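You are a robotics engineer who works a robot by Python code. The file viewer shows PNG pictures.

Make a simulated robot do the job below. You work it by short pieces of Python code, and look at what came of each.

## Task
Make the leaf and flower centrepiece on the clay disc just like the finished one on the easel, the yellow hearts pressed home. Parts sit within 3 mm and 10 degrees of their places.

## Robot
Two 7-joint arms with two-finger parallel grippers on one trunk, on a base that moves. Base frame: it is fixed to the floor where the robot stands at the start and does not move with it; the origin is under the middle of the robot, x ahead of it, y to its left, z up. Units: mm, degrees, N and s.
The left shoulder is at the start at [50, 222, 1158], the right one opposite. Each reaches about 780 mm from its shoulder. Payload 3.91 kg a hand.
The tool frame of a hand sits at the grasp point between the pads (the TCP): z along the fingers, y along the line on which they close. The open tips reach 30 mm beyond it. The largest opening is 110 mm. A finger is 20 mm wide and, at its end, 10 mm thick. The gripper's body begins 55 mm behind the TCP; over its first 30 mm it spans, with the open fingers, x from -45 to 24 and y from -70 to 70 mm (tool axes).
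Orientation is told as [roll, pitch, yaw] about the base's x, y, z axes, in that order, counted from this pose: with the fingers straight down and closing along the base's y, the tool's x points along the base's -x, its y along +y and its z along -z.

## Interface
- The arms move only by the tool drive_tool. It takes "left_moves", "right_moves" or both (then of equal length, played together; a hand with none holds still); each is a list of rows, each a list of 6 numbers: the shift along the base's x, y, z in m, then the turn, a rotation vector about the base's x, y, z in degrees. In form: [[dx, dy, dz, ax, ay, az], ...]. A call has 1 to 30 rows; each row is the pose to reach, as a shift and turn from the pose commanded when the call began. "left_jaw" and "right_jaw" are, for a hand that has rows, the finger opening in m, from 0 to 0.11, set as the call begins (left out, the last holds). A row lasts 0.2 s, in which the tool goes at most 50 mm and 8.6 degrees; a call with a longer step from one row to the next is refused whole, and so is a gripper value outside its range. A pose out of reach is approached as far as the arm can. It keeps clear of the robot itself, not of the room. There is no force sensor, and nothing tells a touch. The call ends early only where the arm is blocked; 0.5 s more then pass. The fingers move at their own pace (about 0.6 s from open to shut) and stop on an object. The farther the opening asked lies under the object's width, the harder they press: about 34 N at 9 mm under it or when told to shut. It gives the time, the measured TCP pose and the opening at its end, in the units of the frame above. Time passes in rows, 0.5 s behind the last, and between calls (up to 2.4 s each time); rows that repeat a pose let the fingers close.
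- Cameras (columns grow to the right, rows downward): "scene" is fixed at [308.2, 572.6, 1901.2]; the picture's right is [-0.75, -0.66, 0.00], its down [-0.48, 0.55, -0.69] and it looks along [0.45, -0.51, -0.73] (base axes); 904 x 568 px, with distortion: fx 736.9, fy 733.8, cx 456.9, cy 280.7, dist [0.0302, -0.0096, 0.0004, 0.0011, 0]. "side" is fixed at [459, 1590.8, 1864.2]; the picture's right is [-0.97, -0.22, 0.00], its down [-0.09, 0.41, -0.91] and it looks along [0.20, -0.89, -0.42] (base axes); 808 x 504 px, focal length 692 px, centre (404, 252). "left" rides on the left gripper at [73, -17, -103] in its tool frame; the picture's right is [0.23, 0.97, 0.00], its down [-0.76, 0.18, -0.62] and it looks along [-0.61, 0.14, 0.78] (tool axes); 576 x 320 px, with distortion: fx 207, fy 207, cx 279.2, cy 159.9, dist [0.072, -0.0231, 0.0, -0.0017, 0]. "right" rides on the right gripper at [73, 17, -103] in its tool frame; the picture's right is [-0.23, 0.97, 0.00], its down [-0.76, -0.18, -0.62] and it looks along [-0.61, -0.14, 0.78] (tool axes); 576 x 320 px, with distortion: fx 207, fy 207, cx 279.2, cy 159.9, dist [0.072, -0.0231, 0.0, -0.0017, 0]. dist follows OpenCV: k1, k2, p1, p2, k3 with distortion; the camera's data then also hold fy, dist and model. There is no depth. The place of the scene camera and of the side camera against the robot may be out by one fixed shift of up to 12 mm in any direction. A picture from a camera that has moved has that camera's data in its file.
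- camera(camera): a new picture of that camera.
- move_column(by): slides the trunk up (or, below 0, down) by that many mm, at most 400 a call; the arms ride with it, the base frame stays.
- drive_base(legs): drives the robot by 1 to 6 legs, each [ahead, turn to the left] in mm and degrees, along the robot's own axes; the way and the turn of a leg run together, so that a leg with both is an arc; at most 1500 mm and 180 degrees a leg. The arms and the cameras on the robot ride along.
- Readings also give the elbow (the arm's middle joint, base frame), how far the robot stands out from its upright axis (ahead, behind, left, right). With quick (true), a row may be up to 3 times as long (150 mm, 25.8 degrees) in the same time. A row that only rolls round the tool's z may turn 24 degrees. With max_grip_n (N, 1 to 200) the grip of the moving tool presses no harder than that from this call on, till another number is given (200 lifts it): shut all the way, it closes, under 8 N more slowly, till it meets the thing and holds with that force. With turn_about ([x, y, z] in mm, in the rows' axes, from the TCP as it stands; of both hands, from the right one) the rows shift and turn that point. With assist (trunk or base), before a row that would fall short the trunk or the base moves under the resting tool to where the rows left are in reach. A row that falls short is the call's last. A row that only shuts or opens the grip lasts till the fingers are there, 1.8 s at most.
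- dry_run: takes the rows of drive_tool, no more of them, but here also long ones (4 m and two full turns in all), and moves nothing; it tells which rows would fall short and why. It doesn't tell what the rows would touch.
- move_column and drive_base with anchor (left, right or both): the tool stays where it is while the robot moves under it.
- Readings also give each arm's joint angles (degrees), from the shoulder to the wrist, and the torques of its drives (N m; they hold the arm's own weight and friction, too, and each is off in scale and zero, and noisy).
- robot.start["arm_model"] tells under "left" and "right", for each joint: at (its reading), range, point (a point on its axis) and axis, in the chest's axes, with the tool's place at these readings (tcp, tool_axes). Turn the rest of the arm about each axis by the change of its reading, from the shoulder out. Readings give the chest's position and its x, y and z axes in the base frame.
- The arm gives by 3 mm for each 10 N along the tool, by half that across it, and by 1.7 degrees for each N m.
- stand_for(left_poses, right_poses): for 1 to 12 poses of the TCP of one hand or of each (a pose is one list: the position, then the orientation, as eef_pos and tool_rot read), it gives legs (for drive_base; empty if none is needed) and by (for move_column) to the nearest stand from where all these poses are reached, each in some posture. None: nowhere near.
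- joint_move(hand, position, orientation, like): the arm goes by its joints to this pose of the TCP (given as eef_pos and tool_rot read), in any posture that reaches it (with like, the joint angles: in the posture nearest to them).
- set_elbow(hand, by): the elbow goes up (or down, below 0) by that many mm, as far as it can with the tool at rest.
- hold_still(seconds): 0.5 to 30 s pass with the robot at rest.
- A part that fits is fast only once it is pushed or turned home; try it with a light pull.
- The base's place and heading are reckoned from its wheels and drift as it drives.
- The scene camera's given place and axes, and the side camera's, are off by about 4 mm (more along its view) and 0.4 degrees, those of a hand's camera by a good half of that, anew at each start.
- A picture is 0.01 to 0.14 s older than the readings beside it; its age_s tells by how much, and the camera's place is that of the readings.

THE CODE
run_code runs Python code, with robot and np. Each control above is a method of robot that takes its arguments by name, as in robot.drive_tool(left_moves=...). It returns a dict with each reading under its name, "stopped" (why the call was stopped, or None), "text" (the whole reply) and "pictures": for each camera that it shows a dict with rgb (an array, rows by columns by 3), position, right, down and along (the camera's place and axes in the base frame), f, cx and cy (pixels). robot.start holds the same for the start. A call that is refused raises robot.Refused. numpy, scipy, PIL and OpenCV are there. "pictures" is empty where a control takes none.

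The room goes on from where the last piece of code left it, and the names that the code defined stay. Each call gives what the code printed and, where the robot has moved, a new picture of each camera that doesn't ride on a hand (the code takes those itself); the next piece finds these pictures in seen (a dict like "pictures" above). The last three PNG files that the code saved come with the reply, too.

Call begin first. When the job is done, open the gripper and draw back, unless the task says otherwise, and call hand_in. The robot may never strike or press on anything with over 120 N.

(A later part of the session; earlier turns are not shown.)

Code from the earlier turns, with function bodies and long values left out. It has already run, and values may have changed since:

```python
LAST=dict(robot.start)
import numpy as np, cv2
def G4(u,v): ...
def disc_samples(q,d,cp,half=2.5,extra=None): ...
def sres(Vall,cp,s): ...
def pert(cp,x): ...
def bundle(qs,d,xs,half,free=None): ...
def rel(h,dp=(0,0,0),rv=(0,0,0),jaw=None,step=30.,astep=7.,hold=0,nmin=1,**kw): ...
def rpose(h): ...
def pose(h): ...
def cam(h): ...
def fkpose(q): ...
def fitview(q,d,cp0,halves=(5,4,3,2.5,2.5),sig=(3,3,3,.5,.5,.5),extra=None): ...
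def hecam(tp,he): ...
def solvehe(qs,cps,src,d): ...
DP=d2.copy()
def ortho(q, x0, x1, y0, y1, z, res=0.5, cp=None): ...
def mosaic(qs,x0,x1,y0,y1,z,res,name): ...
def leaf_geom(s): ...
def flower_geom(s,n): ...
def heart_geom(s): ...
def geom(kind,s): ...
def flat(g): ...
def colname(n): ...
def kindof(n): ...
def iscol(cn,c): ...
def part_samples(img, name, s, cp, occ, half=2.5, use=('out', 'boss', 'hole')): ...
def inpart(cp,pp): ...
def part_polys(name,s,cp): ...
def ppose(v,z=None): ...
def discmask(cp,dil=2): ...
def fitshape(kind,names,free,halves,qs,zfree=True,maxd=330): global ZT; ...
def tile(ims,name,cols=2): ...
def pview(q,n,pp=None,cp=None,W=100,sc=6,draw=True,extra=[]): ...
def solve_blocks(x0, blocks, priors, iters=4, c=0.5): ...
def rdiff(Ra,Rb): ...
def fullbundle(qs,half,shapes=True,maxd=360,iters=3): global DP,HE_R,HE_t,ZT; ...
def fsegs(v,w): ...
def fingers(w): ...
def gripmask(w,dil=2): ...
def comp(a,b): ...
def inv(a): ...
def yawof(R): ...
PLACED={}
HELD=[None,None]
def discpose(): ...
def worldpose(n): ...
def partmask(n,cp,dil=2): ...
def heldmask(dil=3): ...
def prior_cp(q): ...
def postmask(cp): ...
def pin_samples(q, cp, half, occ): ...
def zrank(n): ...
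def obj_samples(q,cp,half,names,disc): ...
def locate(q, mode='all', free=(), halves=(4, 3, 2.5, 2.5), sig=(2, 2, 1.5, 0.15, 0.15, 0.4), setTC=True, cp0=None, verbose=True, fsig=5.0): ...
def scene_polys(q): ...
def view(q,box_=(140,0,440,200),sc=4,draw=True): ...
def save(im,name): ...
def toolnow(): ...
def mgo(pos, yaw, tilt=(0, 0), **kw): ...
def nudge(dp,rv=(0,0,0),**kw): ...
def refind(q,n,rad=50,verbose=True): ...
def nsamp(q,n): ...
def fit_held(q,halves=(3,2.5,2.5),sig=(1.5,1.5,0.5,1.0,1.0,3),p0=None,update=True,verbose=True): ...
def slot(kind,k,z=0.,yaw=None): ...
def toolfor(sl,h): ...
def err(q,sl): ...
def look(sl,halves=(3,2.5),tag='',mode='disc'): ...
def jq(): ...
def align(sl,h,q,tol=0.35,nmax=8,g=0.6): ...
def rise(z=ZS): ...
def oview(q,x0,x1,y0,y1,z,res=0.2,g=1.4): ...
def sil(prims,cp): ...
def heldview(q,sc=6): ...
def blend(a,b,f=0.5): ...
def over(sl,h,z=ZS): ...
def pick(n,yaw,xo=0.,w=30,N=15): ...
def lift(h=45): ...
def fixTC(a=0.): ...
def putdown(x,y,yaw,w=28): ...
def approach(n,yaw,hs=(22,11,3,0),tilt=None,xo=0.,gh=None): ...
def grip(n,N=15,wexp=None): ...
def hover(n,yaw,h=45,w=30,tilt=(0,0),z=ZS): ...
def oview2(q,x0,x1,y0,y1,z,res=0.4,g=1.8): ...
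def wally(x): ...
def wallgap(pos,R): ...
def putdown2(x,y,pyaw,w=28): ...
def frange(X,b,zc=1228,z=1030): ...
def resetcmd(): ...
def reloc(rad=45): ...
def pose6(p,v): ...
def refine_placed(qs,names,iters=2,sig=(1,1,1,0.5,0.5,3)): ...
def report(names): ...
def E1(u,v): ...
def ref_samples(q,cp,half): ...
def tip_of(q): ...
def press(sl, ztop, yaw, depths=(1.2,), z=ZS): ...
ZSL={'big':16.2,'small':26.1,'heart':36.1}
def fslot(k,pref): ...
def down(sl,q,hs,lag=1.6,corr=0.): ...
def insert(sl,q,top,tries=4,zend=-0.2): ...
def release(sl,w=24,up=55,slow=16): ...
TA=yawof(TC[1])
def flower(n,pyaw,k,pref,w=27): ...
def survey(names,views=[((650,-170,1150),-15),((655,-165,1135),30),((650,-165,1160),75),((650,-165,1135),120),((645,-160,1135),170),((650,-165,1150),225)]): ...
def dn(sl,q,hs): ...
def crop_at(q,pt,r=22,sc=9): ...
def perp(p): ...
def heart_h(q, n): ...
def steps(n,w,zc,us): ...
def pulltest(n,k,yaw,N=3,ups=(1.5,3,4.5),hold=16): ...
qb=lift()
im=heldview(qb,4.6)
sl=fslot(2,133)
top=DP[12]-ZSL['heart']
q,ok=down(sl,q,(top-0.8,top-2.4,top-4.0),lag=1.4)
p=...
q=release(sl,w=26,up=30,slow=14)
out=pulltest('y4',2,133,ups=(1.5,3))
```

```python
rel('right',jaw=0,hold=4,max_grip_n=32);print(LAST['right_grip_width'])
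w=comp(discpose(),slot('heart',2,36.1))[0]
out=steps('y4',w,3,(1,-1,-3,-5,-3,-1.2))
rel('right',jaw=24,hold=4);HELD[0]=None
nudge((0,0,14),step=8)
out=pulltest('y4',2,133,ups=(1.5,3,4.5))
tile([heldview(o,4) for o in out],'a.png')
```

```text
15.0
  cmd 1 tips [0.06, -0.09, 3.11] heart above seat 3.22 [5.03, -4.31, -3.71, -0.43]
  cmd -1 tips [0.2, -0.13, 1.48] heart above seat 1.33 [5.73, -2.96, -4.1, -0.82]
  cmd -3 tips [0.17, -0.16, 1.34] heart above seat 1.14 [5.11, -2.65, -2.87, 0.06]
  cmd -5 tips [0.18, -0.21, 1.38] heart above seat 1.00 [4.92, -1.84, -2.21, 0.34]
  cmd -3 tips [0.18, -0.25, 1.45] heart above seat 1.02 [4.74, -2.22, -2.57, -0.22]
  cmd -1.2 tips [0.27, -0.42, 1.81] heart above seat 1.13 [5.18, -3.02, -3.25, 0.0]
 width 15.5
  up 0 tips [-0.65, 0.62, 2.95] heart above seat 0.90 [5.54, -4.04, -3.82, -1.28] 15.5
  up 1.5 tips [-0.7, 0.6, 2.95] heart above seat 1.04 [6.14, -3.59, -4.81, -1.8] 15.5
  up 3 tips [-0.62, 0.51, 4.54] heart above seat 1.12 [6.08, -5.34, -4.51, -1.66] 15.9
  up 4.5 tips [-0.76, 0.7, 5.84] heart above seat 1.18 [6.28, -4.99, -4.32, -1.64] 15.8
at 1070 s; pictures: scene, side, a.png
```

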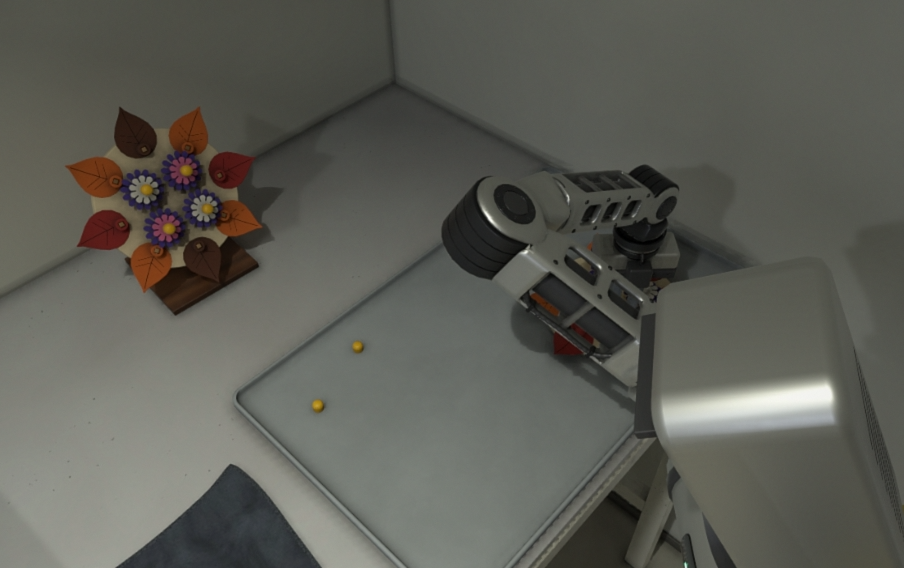

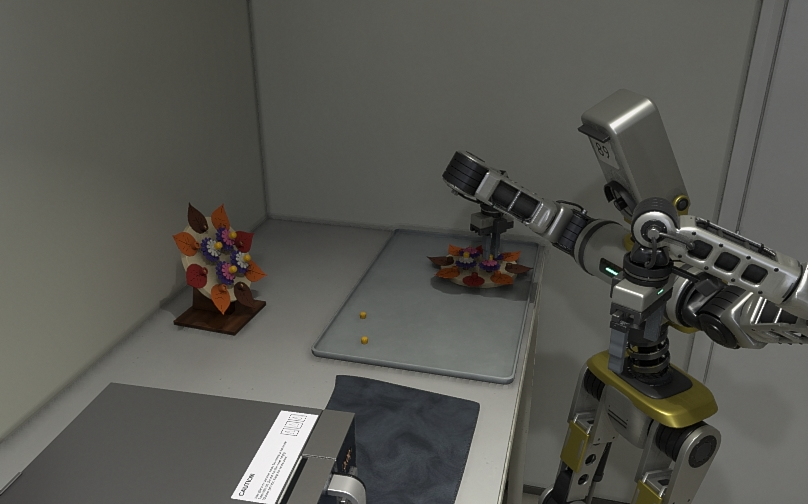

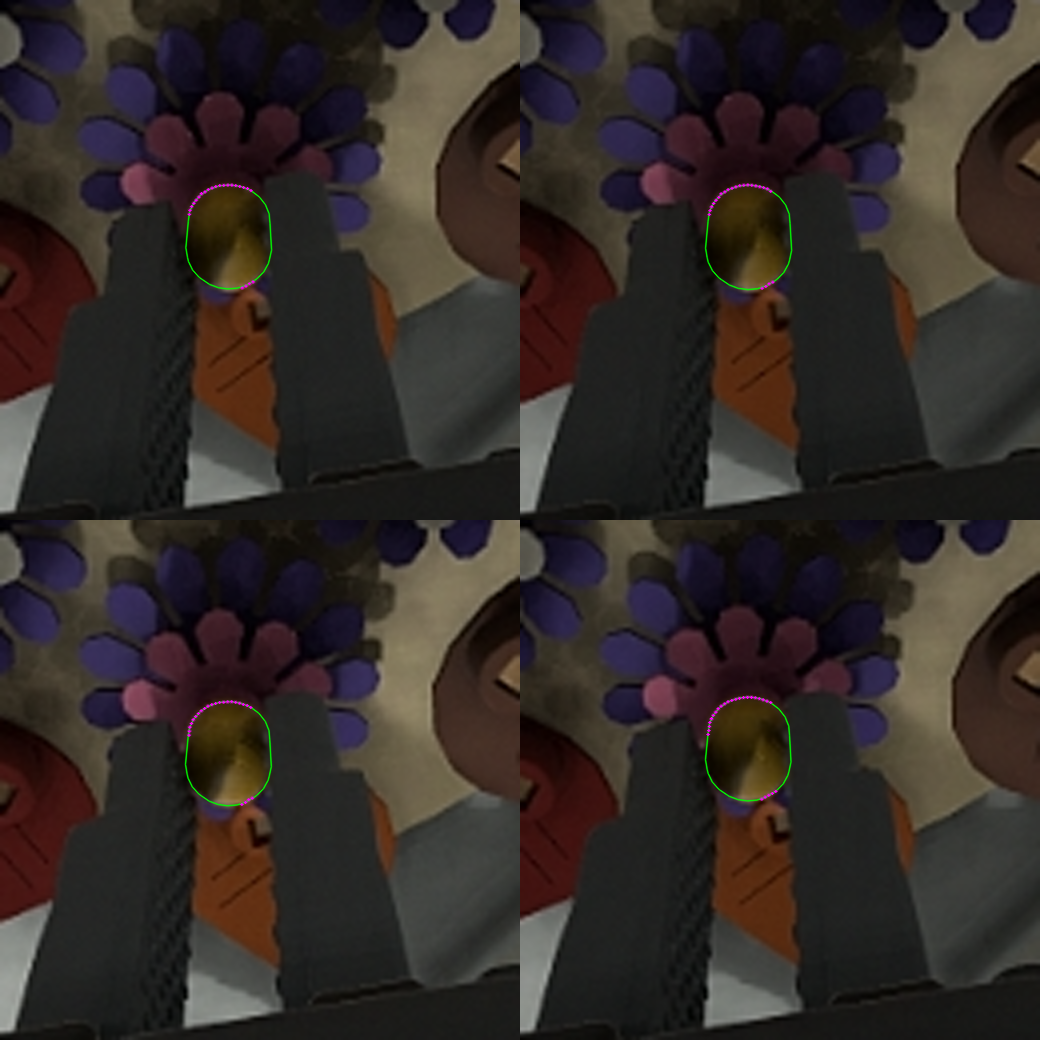

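```python
rel('right',jaw=26,hold=4,max_grip_n=30);HELD[0]=None
nudge((0,0,14),step=8);nudge((0,0,30),step=20)
q=hover('y4' if False else 'y2',175,70,30,z=1130)
im1=view(q,(0,0,576,320),2,True);print(q['dx'].round(2),q['n'],q['mad'])
q=hover('y1',175,45,30,z=1095)
im2=view(q,(0,0,576,320),2,True);print(q['dx'].round(2),q['n'],q['mad'])
save(np.vstack([im1,im2]),'a.png')
```

```text
right [895.1, 157.0, 1095.0] [-0.2, 0.1, 175.2] w 29.7 q [105.4, -6.5, 102.2, 72.2, 72.3, 85.2, -18.3] el [624.1, 249.9, 1303.6] t 1077.6
 loc n=140 mad=0.19 dx=[-0.78, -2.48, 0.42, 0.05, -0.18, -0.32, -0.72, -1.25, 2.79] ['disc', 'y1', 'y2']
  y2 [894.  154.9   3.3] (55, 0)
[-0.8 -2.5  0.4  0.1 -0.2 -0.3 -0.7 -1.2  2.8] 140 0.18969560897891585
right [860.2, 266.6, 1069.3] [-0.2, 0.1, 175.2] w 29.7 q [102.2, -19.7, 104.4, 72.4, 76.0, 84.0, -5.6] el [574.9, 296.6, 1284.8] t 1079.9
 loc n=116 mad=0.07 dx=[-0.6, -1.53, 0.03, -0.03, 0.02, -0.02, -1.26, -0.16, 0.54] ['y1', 'y2']
  y1 [858.3 266.2   1.9] (61, 0)
[-0.6 -1.5  0.  -0.   0.  -0.  -1.3 -0.2  0.5] 116 0.06771656625857972
at 1080 s; pictures: scene, side, a.png
```

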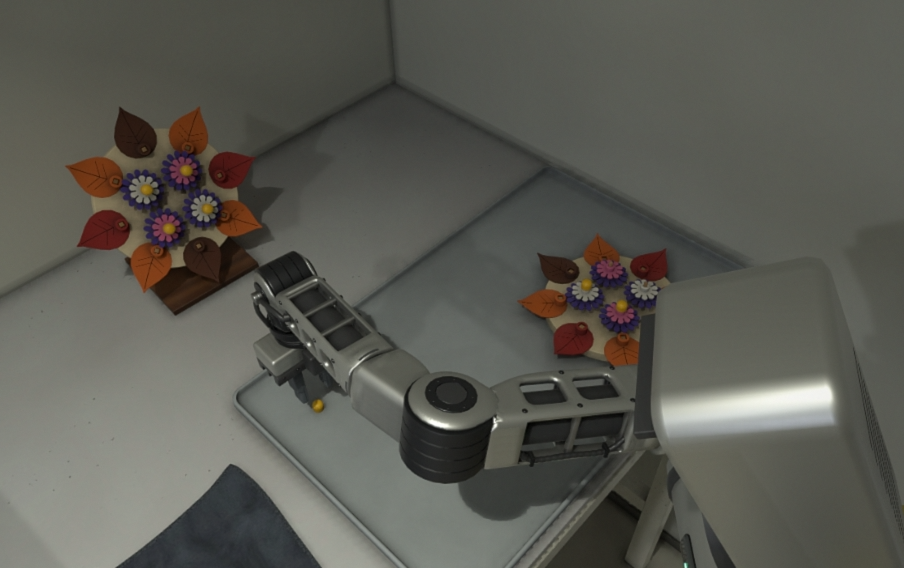

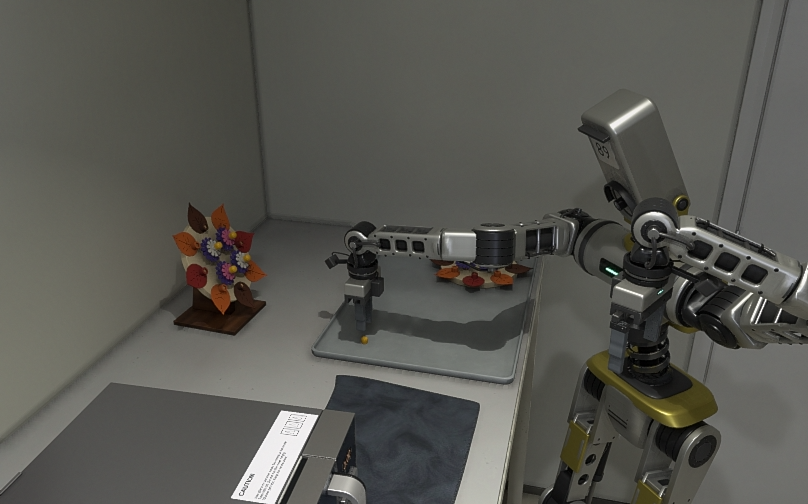

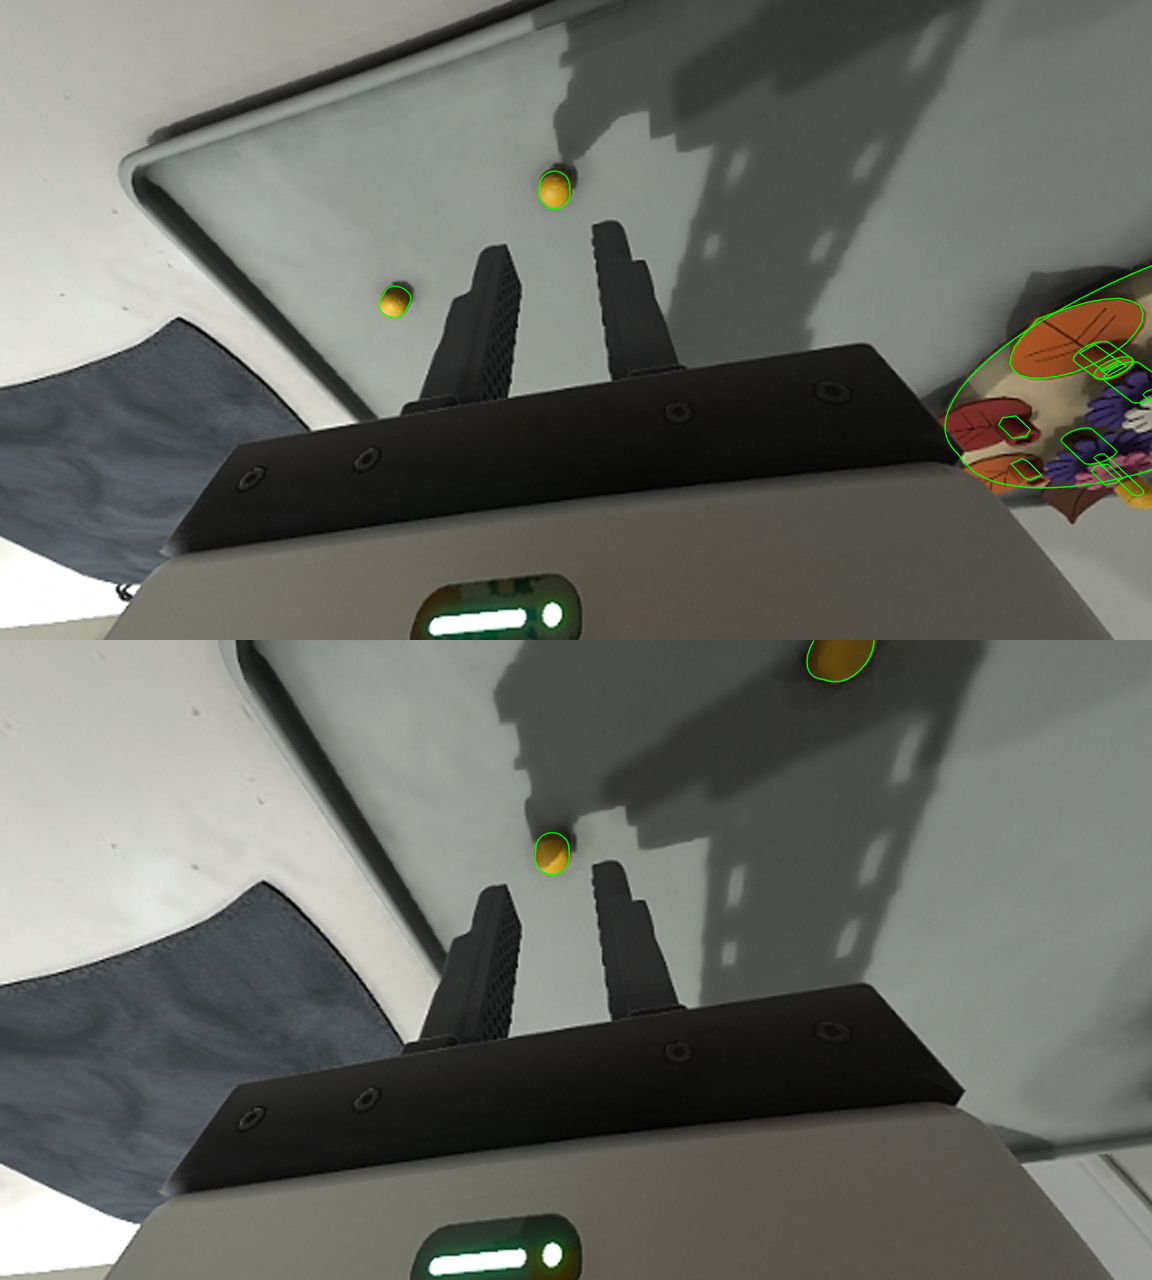

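```python
approach('y1',175);qa=grip('y1',25);qb=lift();im=heldview(qb,4.6);fixTC(TA)
fit_held(qb,sig=(2,2,3,0.5,0.5,1),update=False)
sl=fslot(4,205);top=DP[12]-ZSL['heart'];q=over(sl,top+12)
q=align(sl,top+3.7,q,0.6,3)
fit_held(q,sig=(2,2,3,0.5,0.5,1),update=False)
tile([im,view(q,(220,70,350,200),4.6,False)],'a.png')
```

```text
h 22 part in tool [-0.43, -0.19, 52.03] tips over tray 23.5 n 137 (67, 0) mad 0.06 dx [-1.1, -1.0, -1.0, -0.0, 0.0, -0.0, 0.6, -0.7, 0.1]
 h 11 part in tool [-0.07, 0.33, 42.18] tips over tray 13.7 n 144 (69, 0) mad 0.08 dx [-1.0, -2.1, -1.2, -0.0, 0.0, -0.0, -0.2, -0.5, -0.0]
 h 3 part in tool [0.64, 0.31, 33.96] tips over tray 5.5 n 151 (73, 0) mad 0.08 dx [-1.2, -1.9, -1.2, -0.0, 0.0, -0.0, -0.4, -0.0, -1.5]
 h 0 part in tool [0.19, -0.05, 31.49] tips over tray 3.0 n 151 (73, 0) mad 0.09 dx [-0.0, 0.1, -0.4, -0.0, -0.0, -0.0, 0.1, -0.0, -0.9]
 width 15.3
 in tool [0.19, 0.33, 31.14] yaw -174.6 (26, 0) [-0.1, 0.0, -0.3, -0.0, -0.0, -0.0, -0.1, -0.4, 0.3]
 held y1 [0.92, 0.42, 30.65] tilt [-0.8, 0.4] yaw -174.6 n 28 0 mad 0.17 sd [0.35, 0.27, 0.62, 1.43, 1.39, 2.89]
 held y1 [2.08, 0.77, 28.33] tilt [0.3, 0.3] yaw -174.6 n 29 0 mad 0.11 sd [0.61, 0.28, 1.09, 0.5, 0.5, 0.99]
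right [612.4, -194.9, 1129.0] [0.1, 0.5, -154.6] w 15.3 q [139.4, 21.8, 76.9, 118.7, 51.8, 63.4, -121.7] el [626.6, 68.3, 1434.3] t 1092.7
   err [-0.26, 1.94, 44.43] [0.2, 0.2, 0.1] n 1175 mad 0.14 tq [2.86, -6.94, -3.9, -1.82]
   err [0.71, 0.05, 18.72] [-0.2, -0.1, 0.1] n 1275 mad 0.15 tq [3.59, -6.59, -3.88, -2.01]
  al11.0 err [0.41, 0.02, 11.38] [-0.1, -0.1, 0.1] n 1286 mad 0.16 tq [3.51, -6.42, -3.97, -1.46]
 held y1 [1.32, 0.38, 30.13] tilt [0.3, 0.3] yaw -174.6 n 32 0 mad 0.09 sd [0.63, 0.28, 1.15, 0.5, 0.5, 0.99]
at 1094 s; pictures: scene, side, a.png
```

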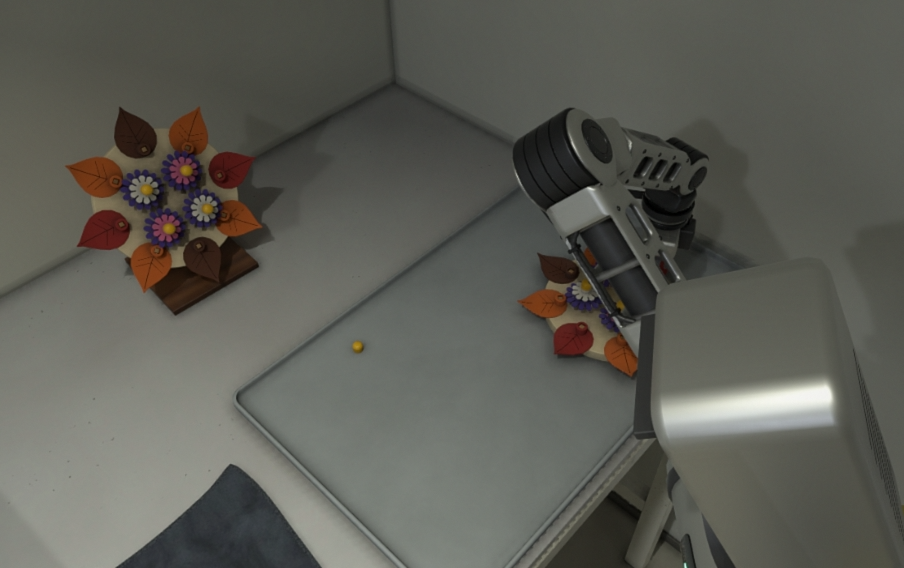

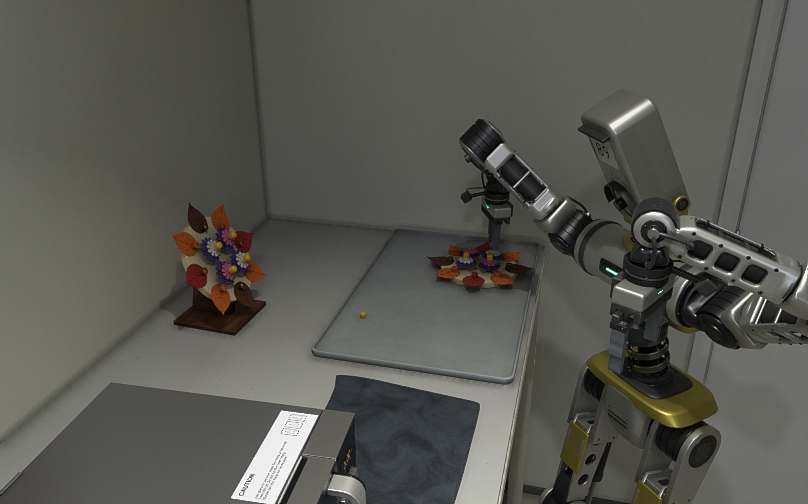

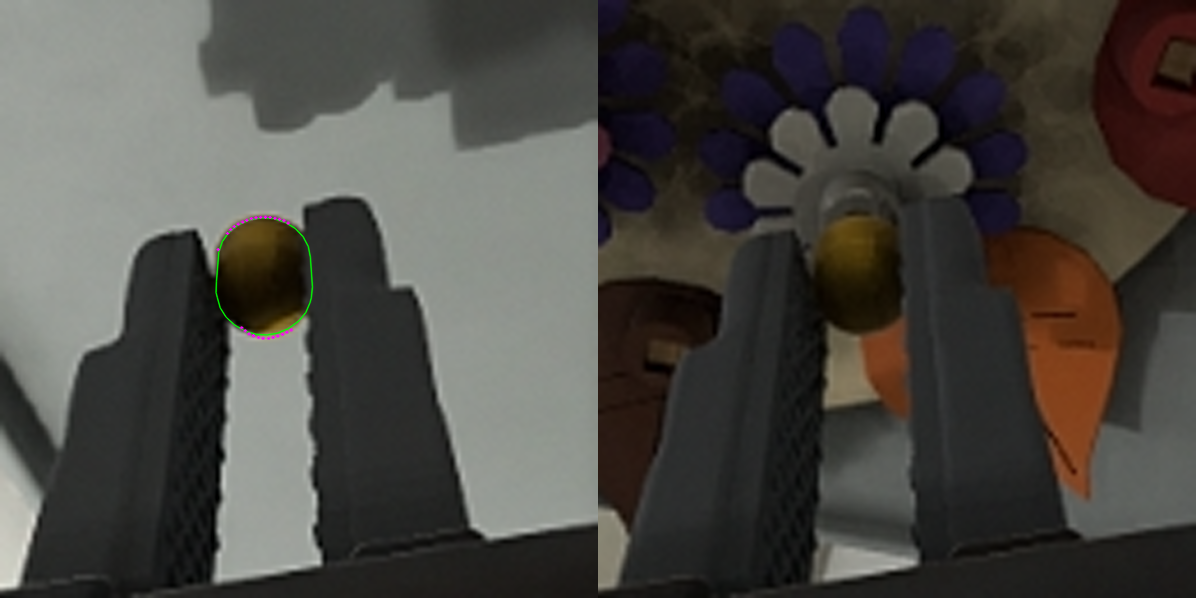

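```python
HELD[1]=(HELD[1][0]+[0.45,0.1,-0.2],HELD[1][1]);print(HELD[1][0])
q=look(sl)
q=align(sl,top+1.6,q,0.45,5)
q,ok=down(sl,q,(top-0.8,top-2.4,top-4.0),lag=1.5)
p=fit_held(q,sig=(1,1,0.7,1.5,1.5,2),update=False);print(ok,perp(p)-perp(HELD[1]))
save(heldview(q),'a.png')
```

```text
[ 0.7  0.4 30.9]
   err [0.9, 0.14, 11.62] [-0.2, -0.1, 0.1] n 1308 mad 0.16 tq [3.51, -6.42, -3.97, -1.46]
  al8.9 err [1.0, 0.16, 9.04] [-0.1, -0.1, 0.1] n 1322 mad 0.18 tq [3.12, -6.64, -3.07, -2.1]
  al8.9 err [0.95, 0.08, 9.08] [-0.1, -0.1, 0.1] n 1315 mad 0.17 tq [3.1, -7.4, -3.62, -1.77]
  al8.9 err [0.3, 0.81, 9.09] [-0.1, -0.1, 0.1] n 1296 mad 0.17 tq [3.0, -6.86, -3.55, -1.77]
  al8.9 err [-0.16, 0.45, 8.48] [-0.1, -0.2, 0.1] n 1292 mad 0.19 tq [2.37, -7.32, -4.0, -1.89]
  al8.9 err [-0.14, 0.47, 8.59] [-0.2, -0.1, 0.1] n 1288 mad 0.18 tq [3.17, -7.16, -3.64, -1.94]
  dn6.5 err [0.67, 0.08, 6.2] [-0.2, -0.2, 0.1] n 1344 mad 0.17 tq [3.82, -6.28, -3.75, -1.24]
  dn4.9 err [0.62, -0.21, 4.63] [-0.1, -0.2, 0.1] n 1341 mad 0.16 tq [2.13, -6.34, -4.24, -1.61]
  dn3.3 err [0.56, -0.13, 2.96] [-0.1, -0.2, 0.1] n 1346 mad 0.16 tq [2.81, -5.48, -4.26, -1.31]
 held y1 [0.89, 0.27, 31.11] tilt [0.6, 0.2] yaw -174.7 n 32 0 mad 0.11 sd [0.33, 0.22, 0.6, 1.4, 1.33, 1.96]
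True 0.2164205226049276
at 1101 s; pictures: scene, side, a.png
```

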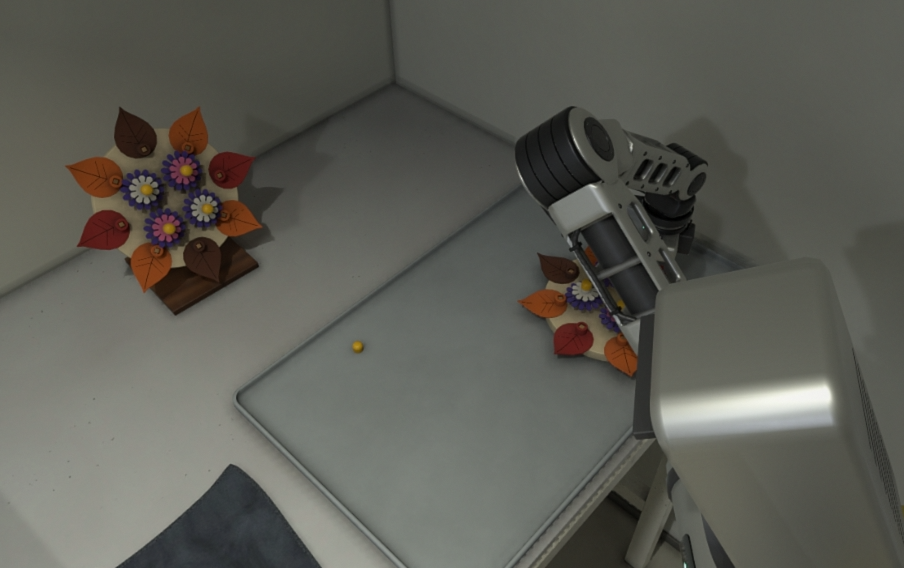

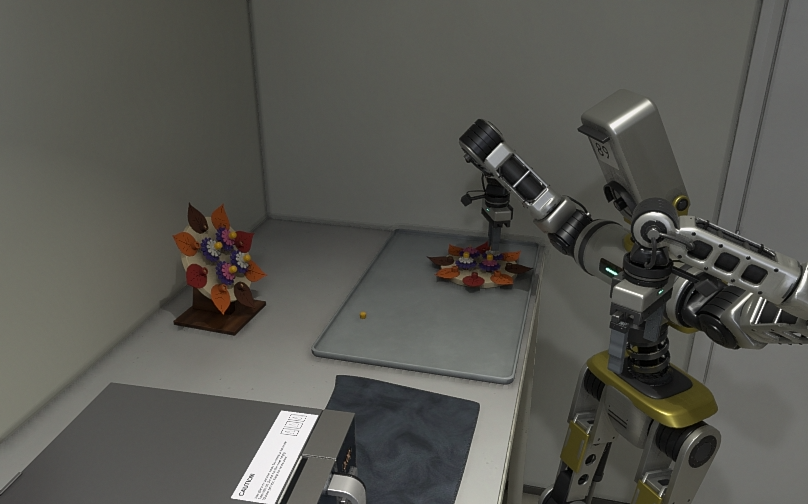

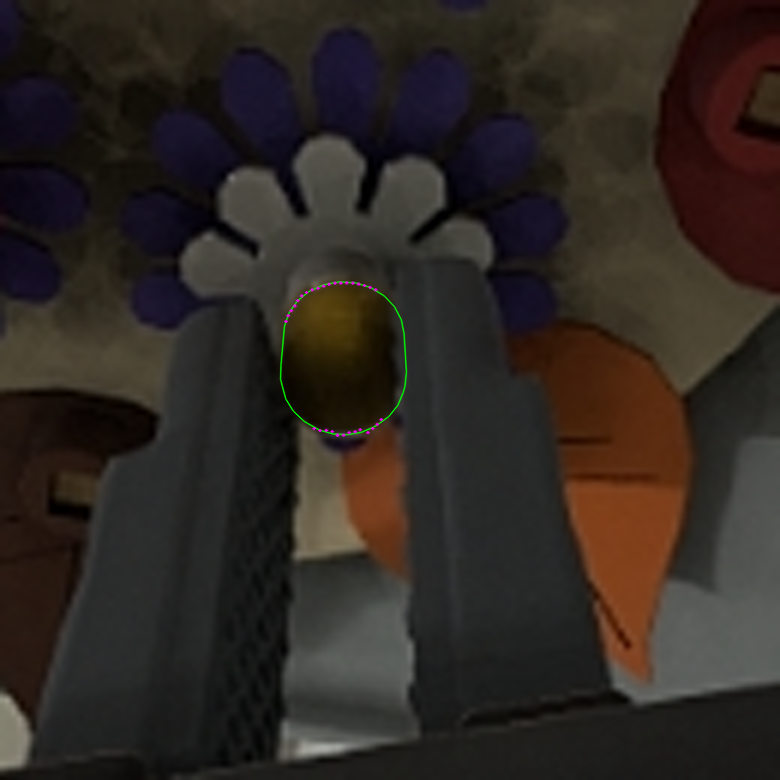

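```python
rel('right',jaw=0,hold=3,max_grip_n=32)
q=dn(sl,q,(1.0,-1.0,-3.5,-6.0,-3.5,-1.8))
q=release(sl,w=25,up=30,slow=14)
out=pulltest('y1',4,205,ups=(1.5,3,4.5))
tile([heldview(o,4) for o in out],'a.png')
```

```text
dn1.0 err [0.65, -0.06, 1.24] [-0.2, -0.1, 0.1] n 1347 mad 0.18 tq [2.65, -6.36, -3.19, -1.04]
 held y1 [0.77, 0.22, 31.22] tilt [0.5, 0.2] yaw -174.5 n 32 0 mad 0.05 sd [0.48, 0.25, 0.93, 1.4, 1.41, 1.96]
  dn-1.0 err [0.66, -0.04, 1.16] [-0.3, -0.2, 0.1] n 1354 mad 0.17 tq [3.27, -5.1, -2.6, -0.51]
 held y1 [0.79, 0.25, 31.17] tilt [0.4, 0.0] yaw -174.7 n 32 0 mad 0.06 sd [0.49, 0.25, 0.94, 1.41, 1.41, 1.96]
  dn-3.5 err [0.74, -0.04, 1.19] [-0.4, -0.2, 0.1] n 1364 mad 0.17 tq [2.82, -3.28, -1.59, 0.26]
 held y1 [0.75, 0.19, 31.23] tilt [0.5, 0.2] yaw -174.6 n 32 0 mad 0.10 sd [0.49, 0.25, 0.95, 1.41, 1.41, 1.96]
  dn-6.0 err [0.61, -0.07, -0.39] [-0.4, -0.2, 0.1] n 1371 mad 0.17 tq [3.14, -2.66, -1.95, 0.2]
 held y1 [0.42, 0.07, 30.62] tilt [0.4, -0.2] yaw -174.7 n 32 0 mad 0.07 sd [0.49, 0.25, 0.93, 1.4, 1.41, 1.96]
  dn-3.5 err [0.58, -0.09, -0.39] [-0.3, -0.1, 0.1] n 1356 mad 0.18 tq [2.98, -4.24, -2.47, -0.41]
 held y1 [0.62, 0.14, 30.33] tilt [0.2, -0.2] yaw -174.7 n 32 0 mad 0.11 sd [0.49, 0.25, 0.93, 1.4, 1.42, 1.96]
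  dn-1.8 err [0.6, -0.07, -0.36] [-0.4, -0.1, 0.1] n 1376 mad 0.18 tq [3.58, -5.36, -2.83, -0.01]
 held y1 [0.53, 0.07, 30.54] tilt [0.3, -0.1] yaw -174.7 n 32 0 mad 0.08 sd [0.48, 0.25, 0.93, 1.4, 1.41, 1.96]
 loc n=1313 mad=0.15 dx=[-0.01, -0.06, -0.12, 0.01, 0.17, -0.03, 0.09, 0.22, -1.22] ['disc', 'or2', 'or3', 'br1', 'red2', 'red1', 'or1', 'pur1', 'pur2', 'pur3', 'pur4', 'pink2', 'pink1', 'wh1', 'wh2', 'y4', 'y1']
 placed y1 offset [0.21, 0.1, 0.0] yaw -1.2 (65, 0)
 width 15.9
 width 15.9
  up 0 tips [-0.08, -0.19, 1.68] heart above seat -0.11 [2.85, -7.04, -3.32, -1.62] 15.9
  up 1.5 tips [-0.06, -0.21, 1.73] heart above seat -0.02 [2.92, -8.42, -4.4, -2.53] 15.9
  up 3 tips [-0.03, -0.2, 4.51] heart above seat 0.04 [3.07, -7.89, -4.4, -2.23] 15.9
  up 4.5 tips [0.06, -0.18, 6.42] heart above seat 0.12 [3.17, -7.81, -4.27, -2.23] 15.9
at 1125 s; pictures: scene, side, a.png
```

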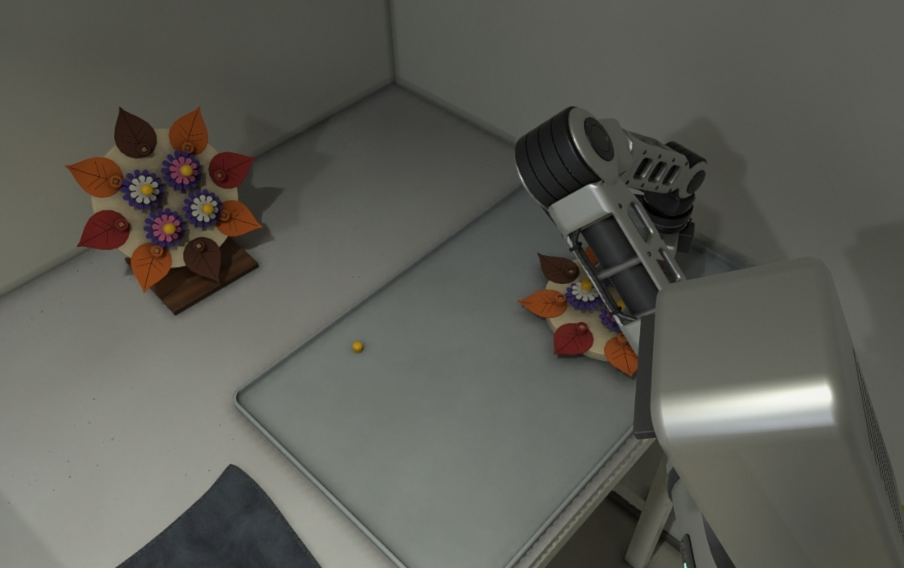

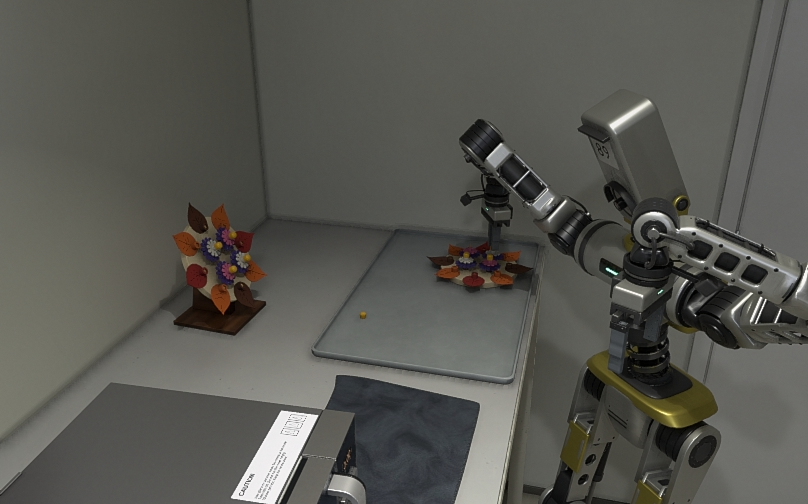

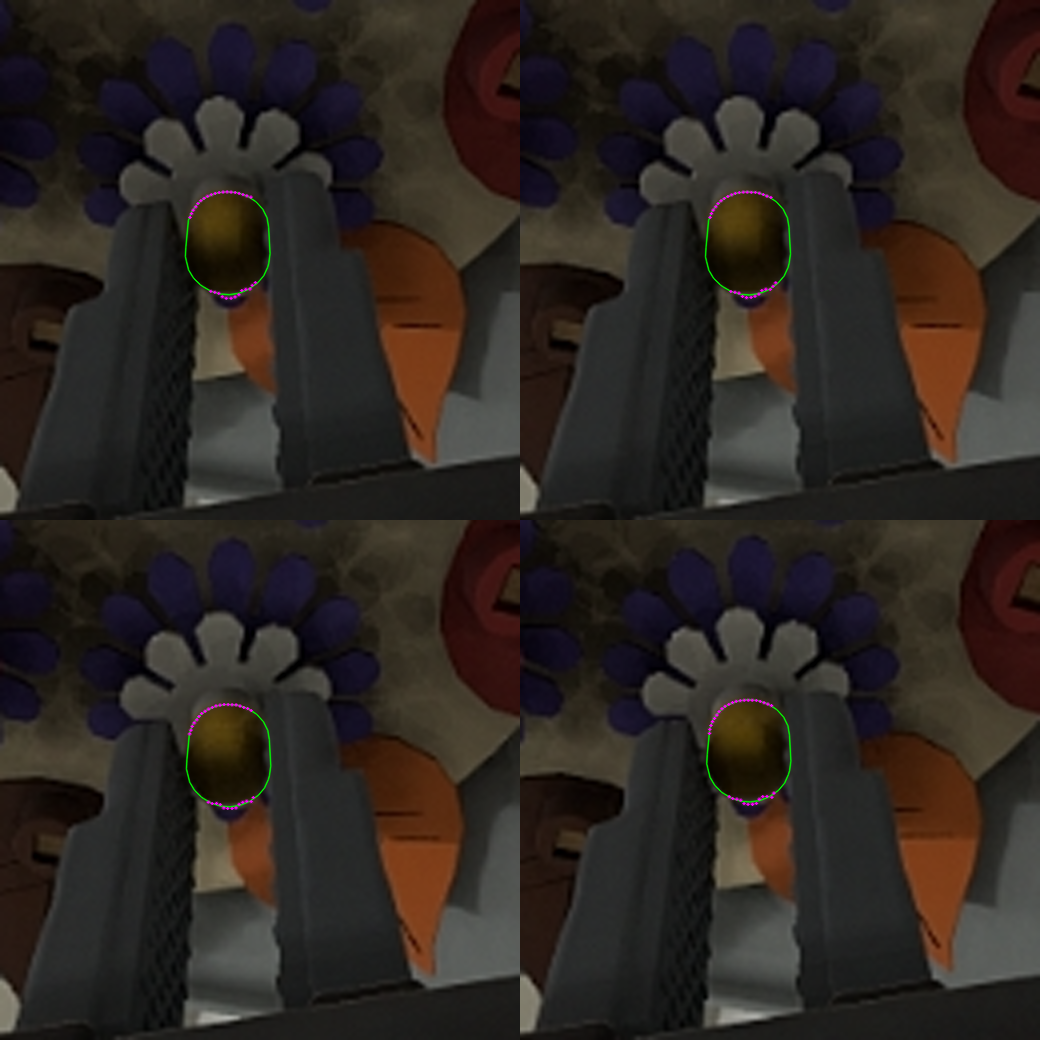

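```python
rel('right',jaw=26,hold=4,max_grip_n=30);HELD[0]=None
nudge((0,0,14),step=8);nudge((0,0,30),step=20)
q=hover('y2',175,45,30,z=1130)
im1=view(q,(0,0,576,320),2,True);print(q['dx'].round(2),q['n'],q['mad'])
if nsamp(q,'y2')[0]<40 or np.abs(q['dx'][6:8]).max()>3: raise RuntimeError('check')
approach('y2',175);qa=grip('y2',25);qb=lift();im=heldview(qb,4.6);fixTC(TA)
fit_held(qb,sig=(2,2,3,0.5,0.5,1),update=False)
sl=fslot(6,10);top=DP[12]-ZSL['heart'];q=over(sl,top+12)
q=align(sl,top+3.7,q,0.6,3)
fit_held(q,sig=(2,2,3,0.5,0.5,1),update=False)
tile([im,view(q,(220,70,350,200),4.6,False)],'a.png')
```

```text
right [892.7, 154.7, 1069.7] [0.1, -0.1, 175.2] w 29.8 q [103.3, -6.6, 103.8, 73.4, 73.6, 82.4, -19.0] el [623.5, 254.2, 1292.2] t 1133.5
 loc n=97 mad=0.13 dx=[-2.18, -2.41, -0.2, 0.05, -0.1, -0.19, -0.49, -0.4, -0.01] ['disc', 'y2']
  y2 [893.5 154.5   3.3] (61, 0)
[-2.2 -2.4 -0.2  0.1 -0.1 -0.2 -0.5 -0.4 -0. ] 97 0.1325460288480903
 h 22 part in tool [-0.73, 0.45, 52.45] tips over tray 24.0 n 88 (67, 0) mad 0.07 dx [-0.5, 0.0, -0.7, -0.0, 0.0, -0.1, 1.6, 1.6, 0.1]
 h 11 part in tool [1.06, 1.05, 41.15] tips over tray 12.6 n 70 (70, 0) mad 0.17 dx [-0.1, 0.0, -1.1, -0.0, -0.0, 0.0, 0.5, -0.2, -0.6]
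 h 3 part in tool [0.14, 1.2, 34.08] tips over tray 5.6 n 73 (73, 0) mad 0.16 dx [0.0, 0.1, -0.5, -0.0, 0.0, 0.0, -0.3, -0.4, -1.1]
 h 0 part in tool [0.22, -0.03, 31.05] tips over tray 2.6 n 73 (73, 0) mad 0.13 dx [0.0, -0.0, -0.5, -0.0, -0.0, 0.0, -0.1, 0.2, -0.5]
 width 14.8
 in tool [0.3, 0.2, 31.07] yaw -173.9 (23, 0) [0.0, -0.1, -1.3, -0.0, -0.0, 0.0, -0.2, 0.3, -0.1]
 held y2 [0.94, 0.3, 30.65] tilt [-0.9, -0.4] yaw -173.9 n 25 0 mad 0.18 sd [0.36, 0.3, 0.63, 1.46, 1.41, 2.89]
 held y2 [2.15, 0.73, 28.24] tilt [-0.0, -0.3] yaw -173.9 n 25 0 mad 0.09 sd [0.65, 0.34, 1.17, 0.5, 0.5, 1.0]
right [680.6, -200.0, 1124.9] [-0.4, 0.3, 10.4] w 14.8 q [107.6, 27.9, 76.8, 107.5, 73.7, 89.2, 72.7] el [698.6, 92.2, 1307.1] t 1147.8
   err [-0.03, -0.66, 41.32] [-0.1, 0.1, 0.1] n 1353 mad 0.14 tq [4.86, -3.5, -5.51, -0.25]
   err [0.25, 0.72, 19.65] [0.3, -0.3, 0.1] n 1455 mad 0.17 tq [5.18, -3.23, -5.4, -0.14]
  al11.0 err [0.38, -0.0, 10.72] [0.2, -0.2, 0.1] n 1499 mad 0.18 tq [4.78, -2.87, -5.43, -0.25]
 held y2 [2.21, 0.67, 28.81] tilt [-0.0, -0.4] yaw -173.9 n 26 0 mad 0.10 sd [0.65, 0.33, 1.17, 0.5, 0.5, 1.0]
at 1149 s; pictures: scene, side, a.png
```

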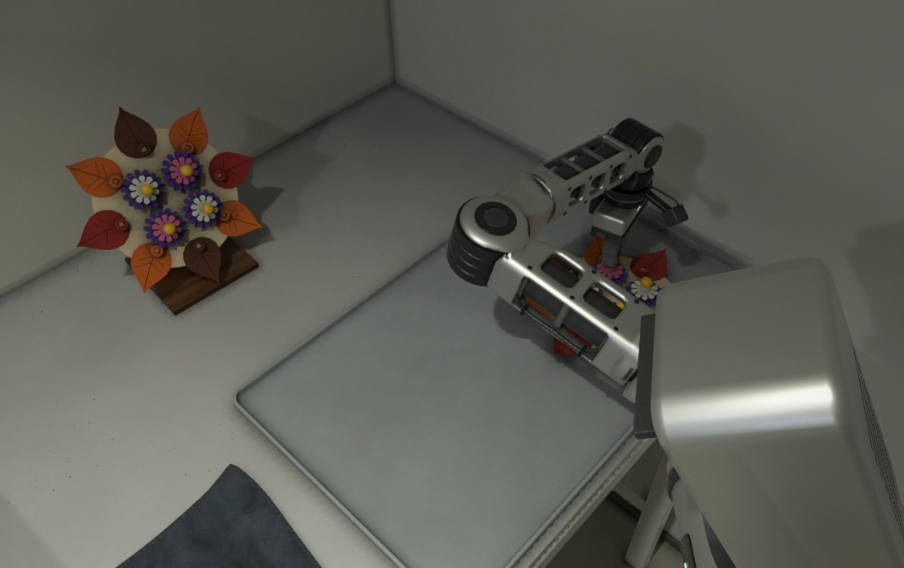

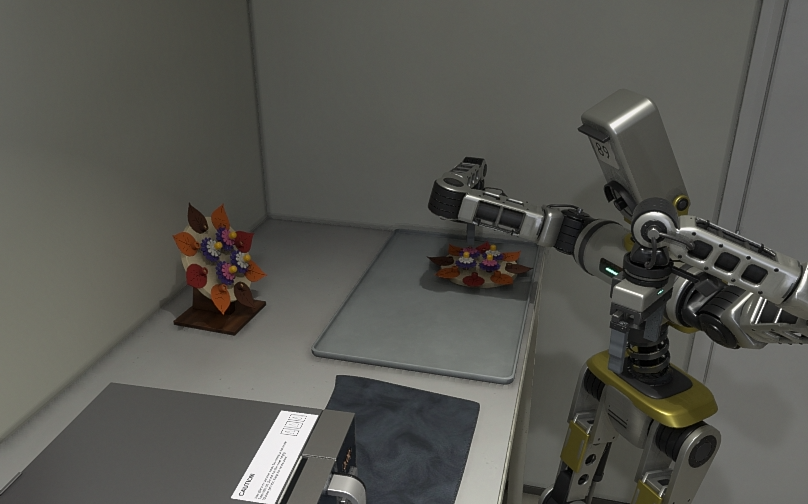

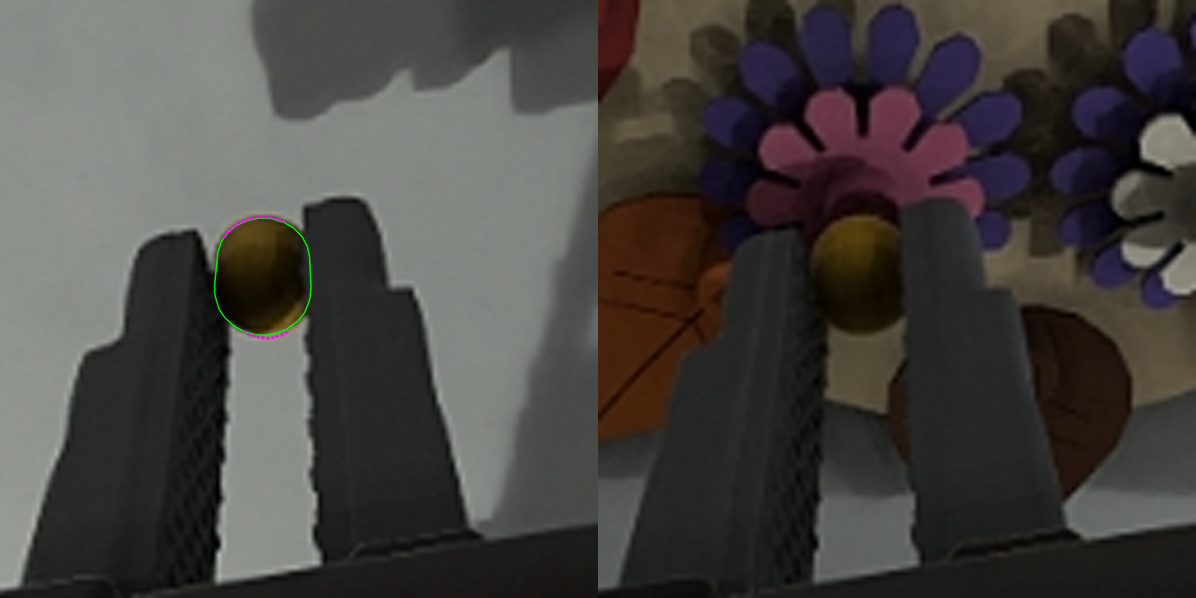

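```python
HELD[1]=(HELD[1][0]+[0.3,0.05,-0.1],HELD[1][1]);print(HELD[1][0])
q=look(sl)
q=align(sl,top+1.6,q,0.45,5)
q,ok=down(sl,q,(top-0.8,top-2.4,top-4.0),lag=1.5)
p=fit_held(q,sig=(1,1,0.7,1.5,1.5,2),update=False);print(ok,perp(p)-perp(HELD[1]))
save(heldview(q),'a.png')
```

```text
[ 0.7  0.3 31. ]
   err [0.08, -0.01, 10.8] [0.2, -0.2, 0.1] n 1504 mad 0.18 tq [4.78, -2.87, -5.43, -0.25]
  al8.9 err [0.13, 0.21, 8.63] [0.2, -0.2, 0.1] n 1515 mad 0.18 tq [5.22, -2.02, -5.82, -0.53]
  dn6.5 err [0.06, 0.15, 7.16] [0.2, -0.3, 0.1] n 1526 mad 0.19 tq [5.45, -2.21, -5.29, -0.13]
  dn4.9 err [-0.36, 0.11, 5.47] [0.2, -0.2, 0.1] n 1537 mad 0.19 tq [5.43, -2.6, -5.44, -0.28]
  dn3.3 err [-0.43, 0.01, 3.53] [0.2, -0.2, 0.1] n 1550 mad 0.18 tq [5.6, -2.26, -5.56, -0.31]
 held y2 [1.02, 0.27, 30.86] tilt [-0.4, -0.2] yaw -173.9 n 26 0 mad 0.12 sd [0.34, 0.28, 0.6, 1.45, 1.37, 1.96]
True 0.22983181488775628
at 1153 s; pictures: scene, side, a.png
```

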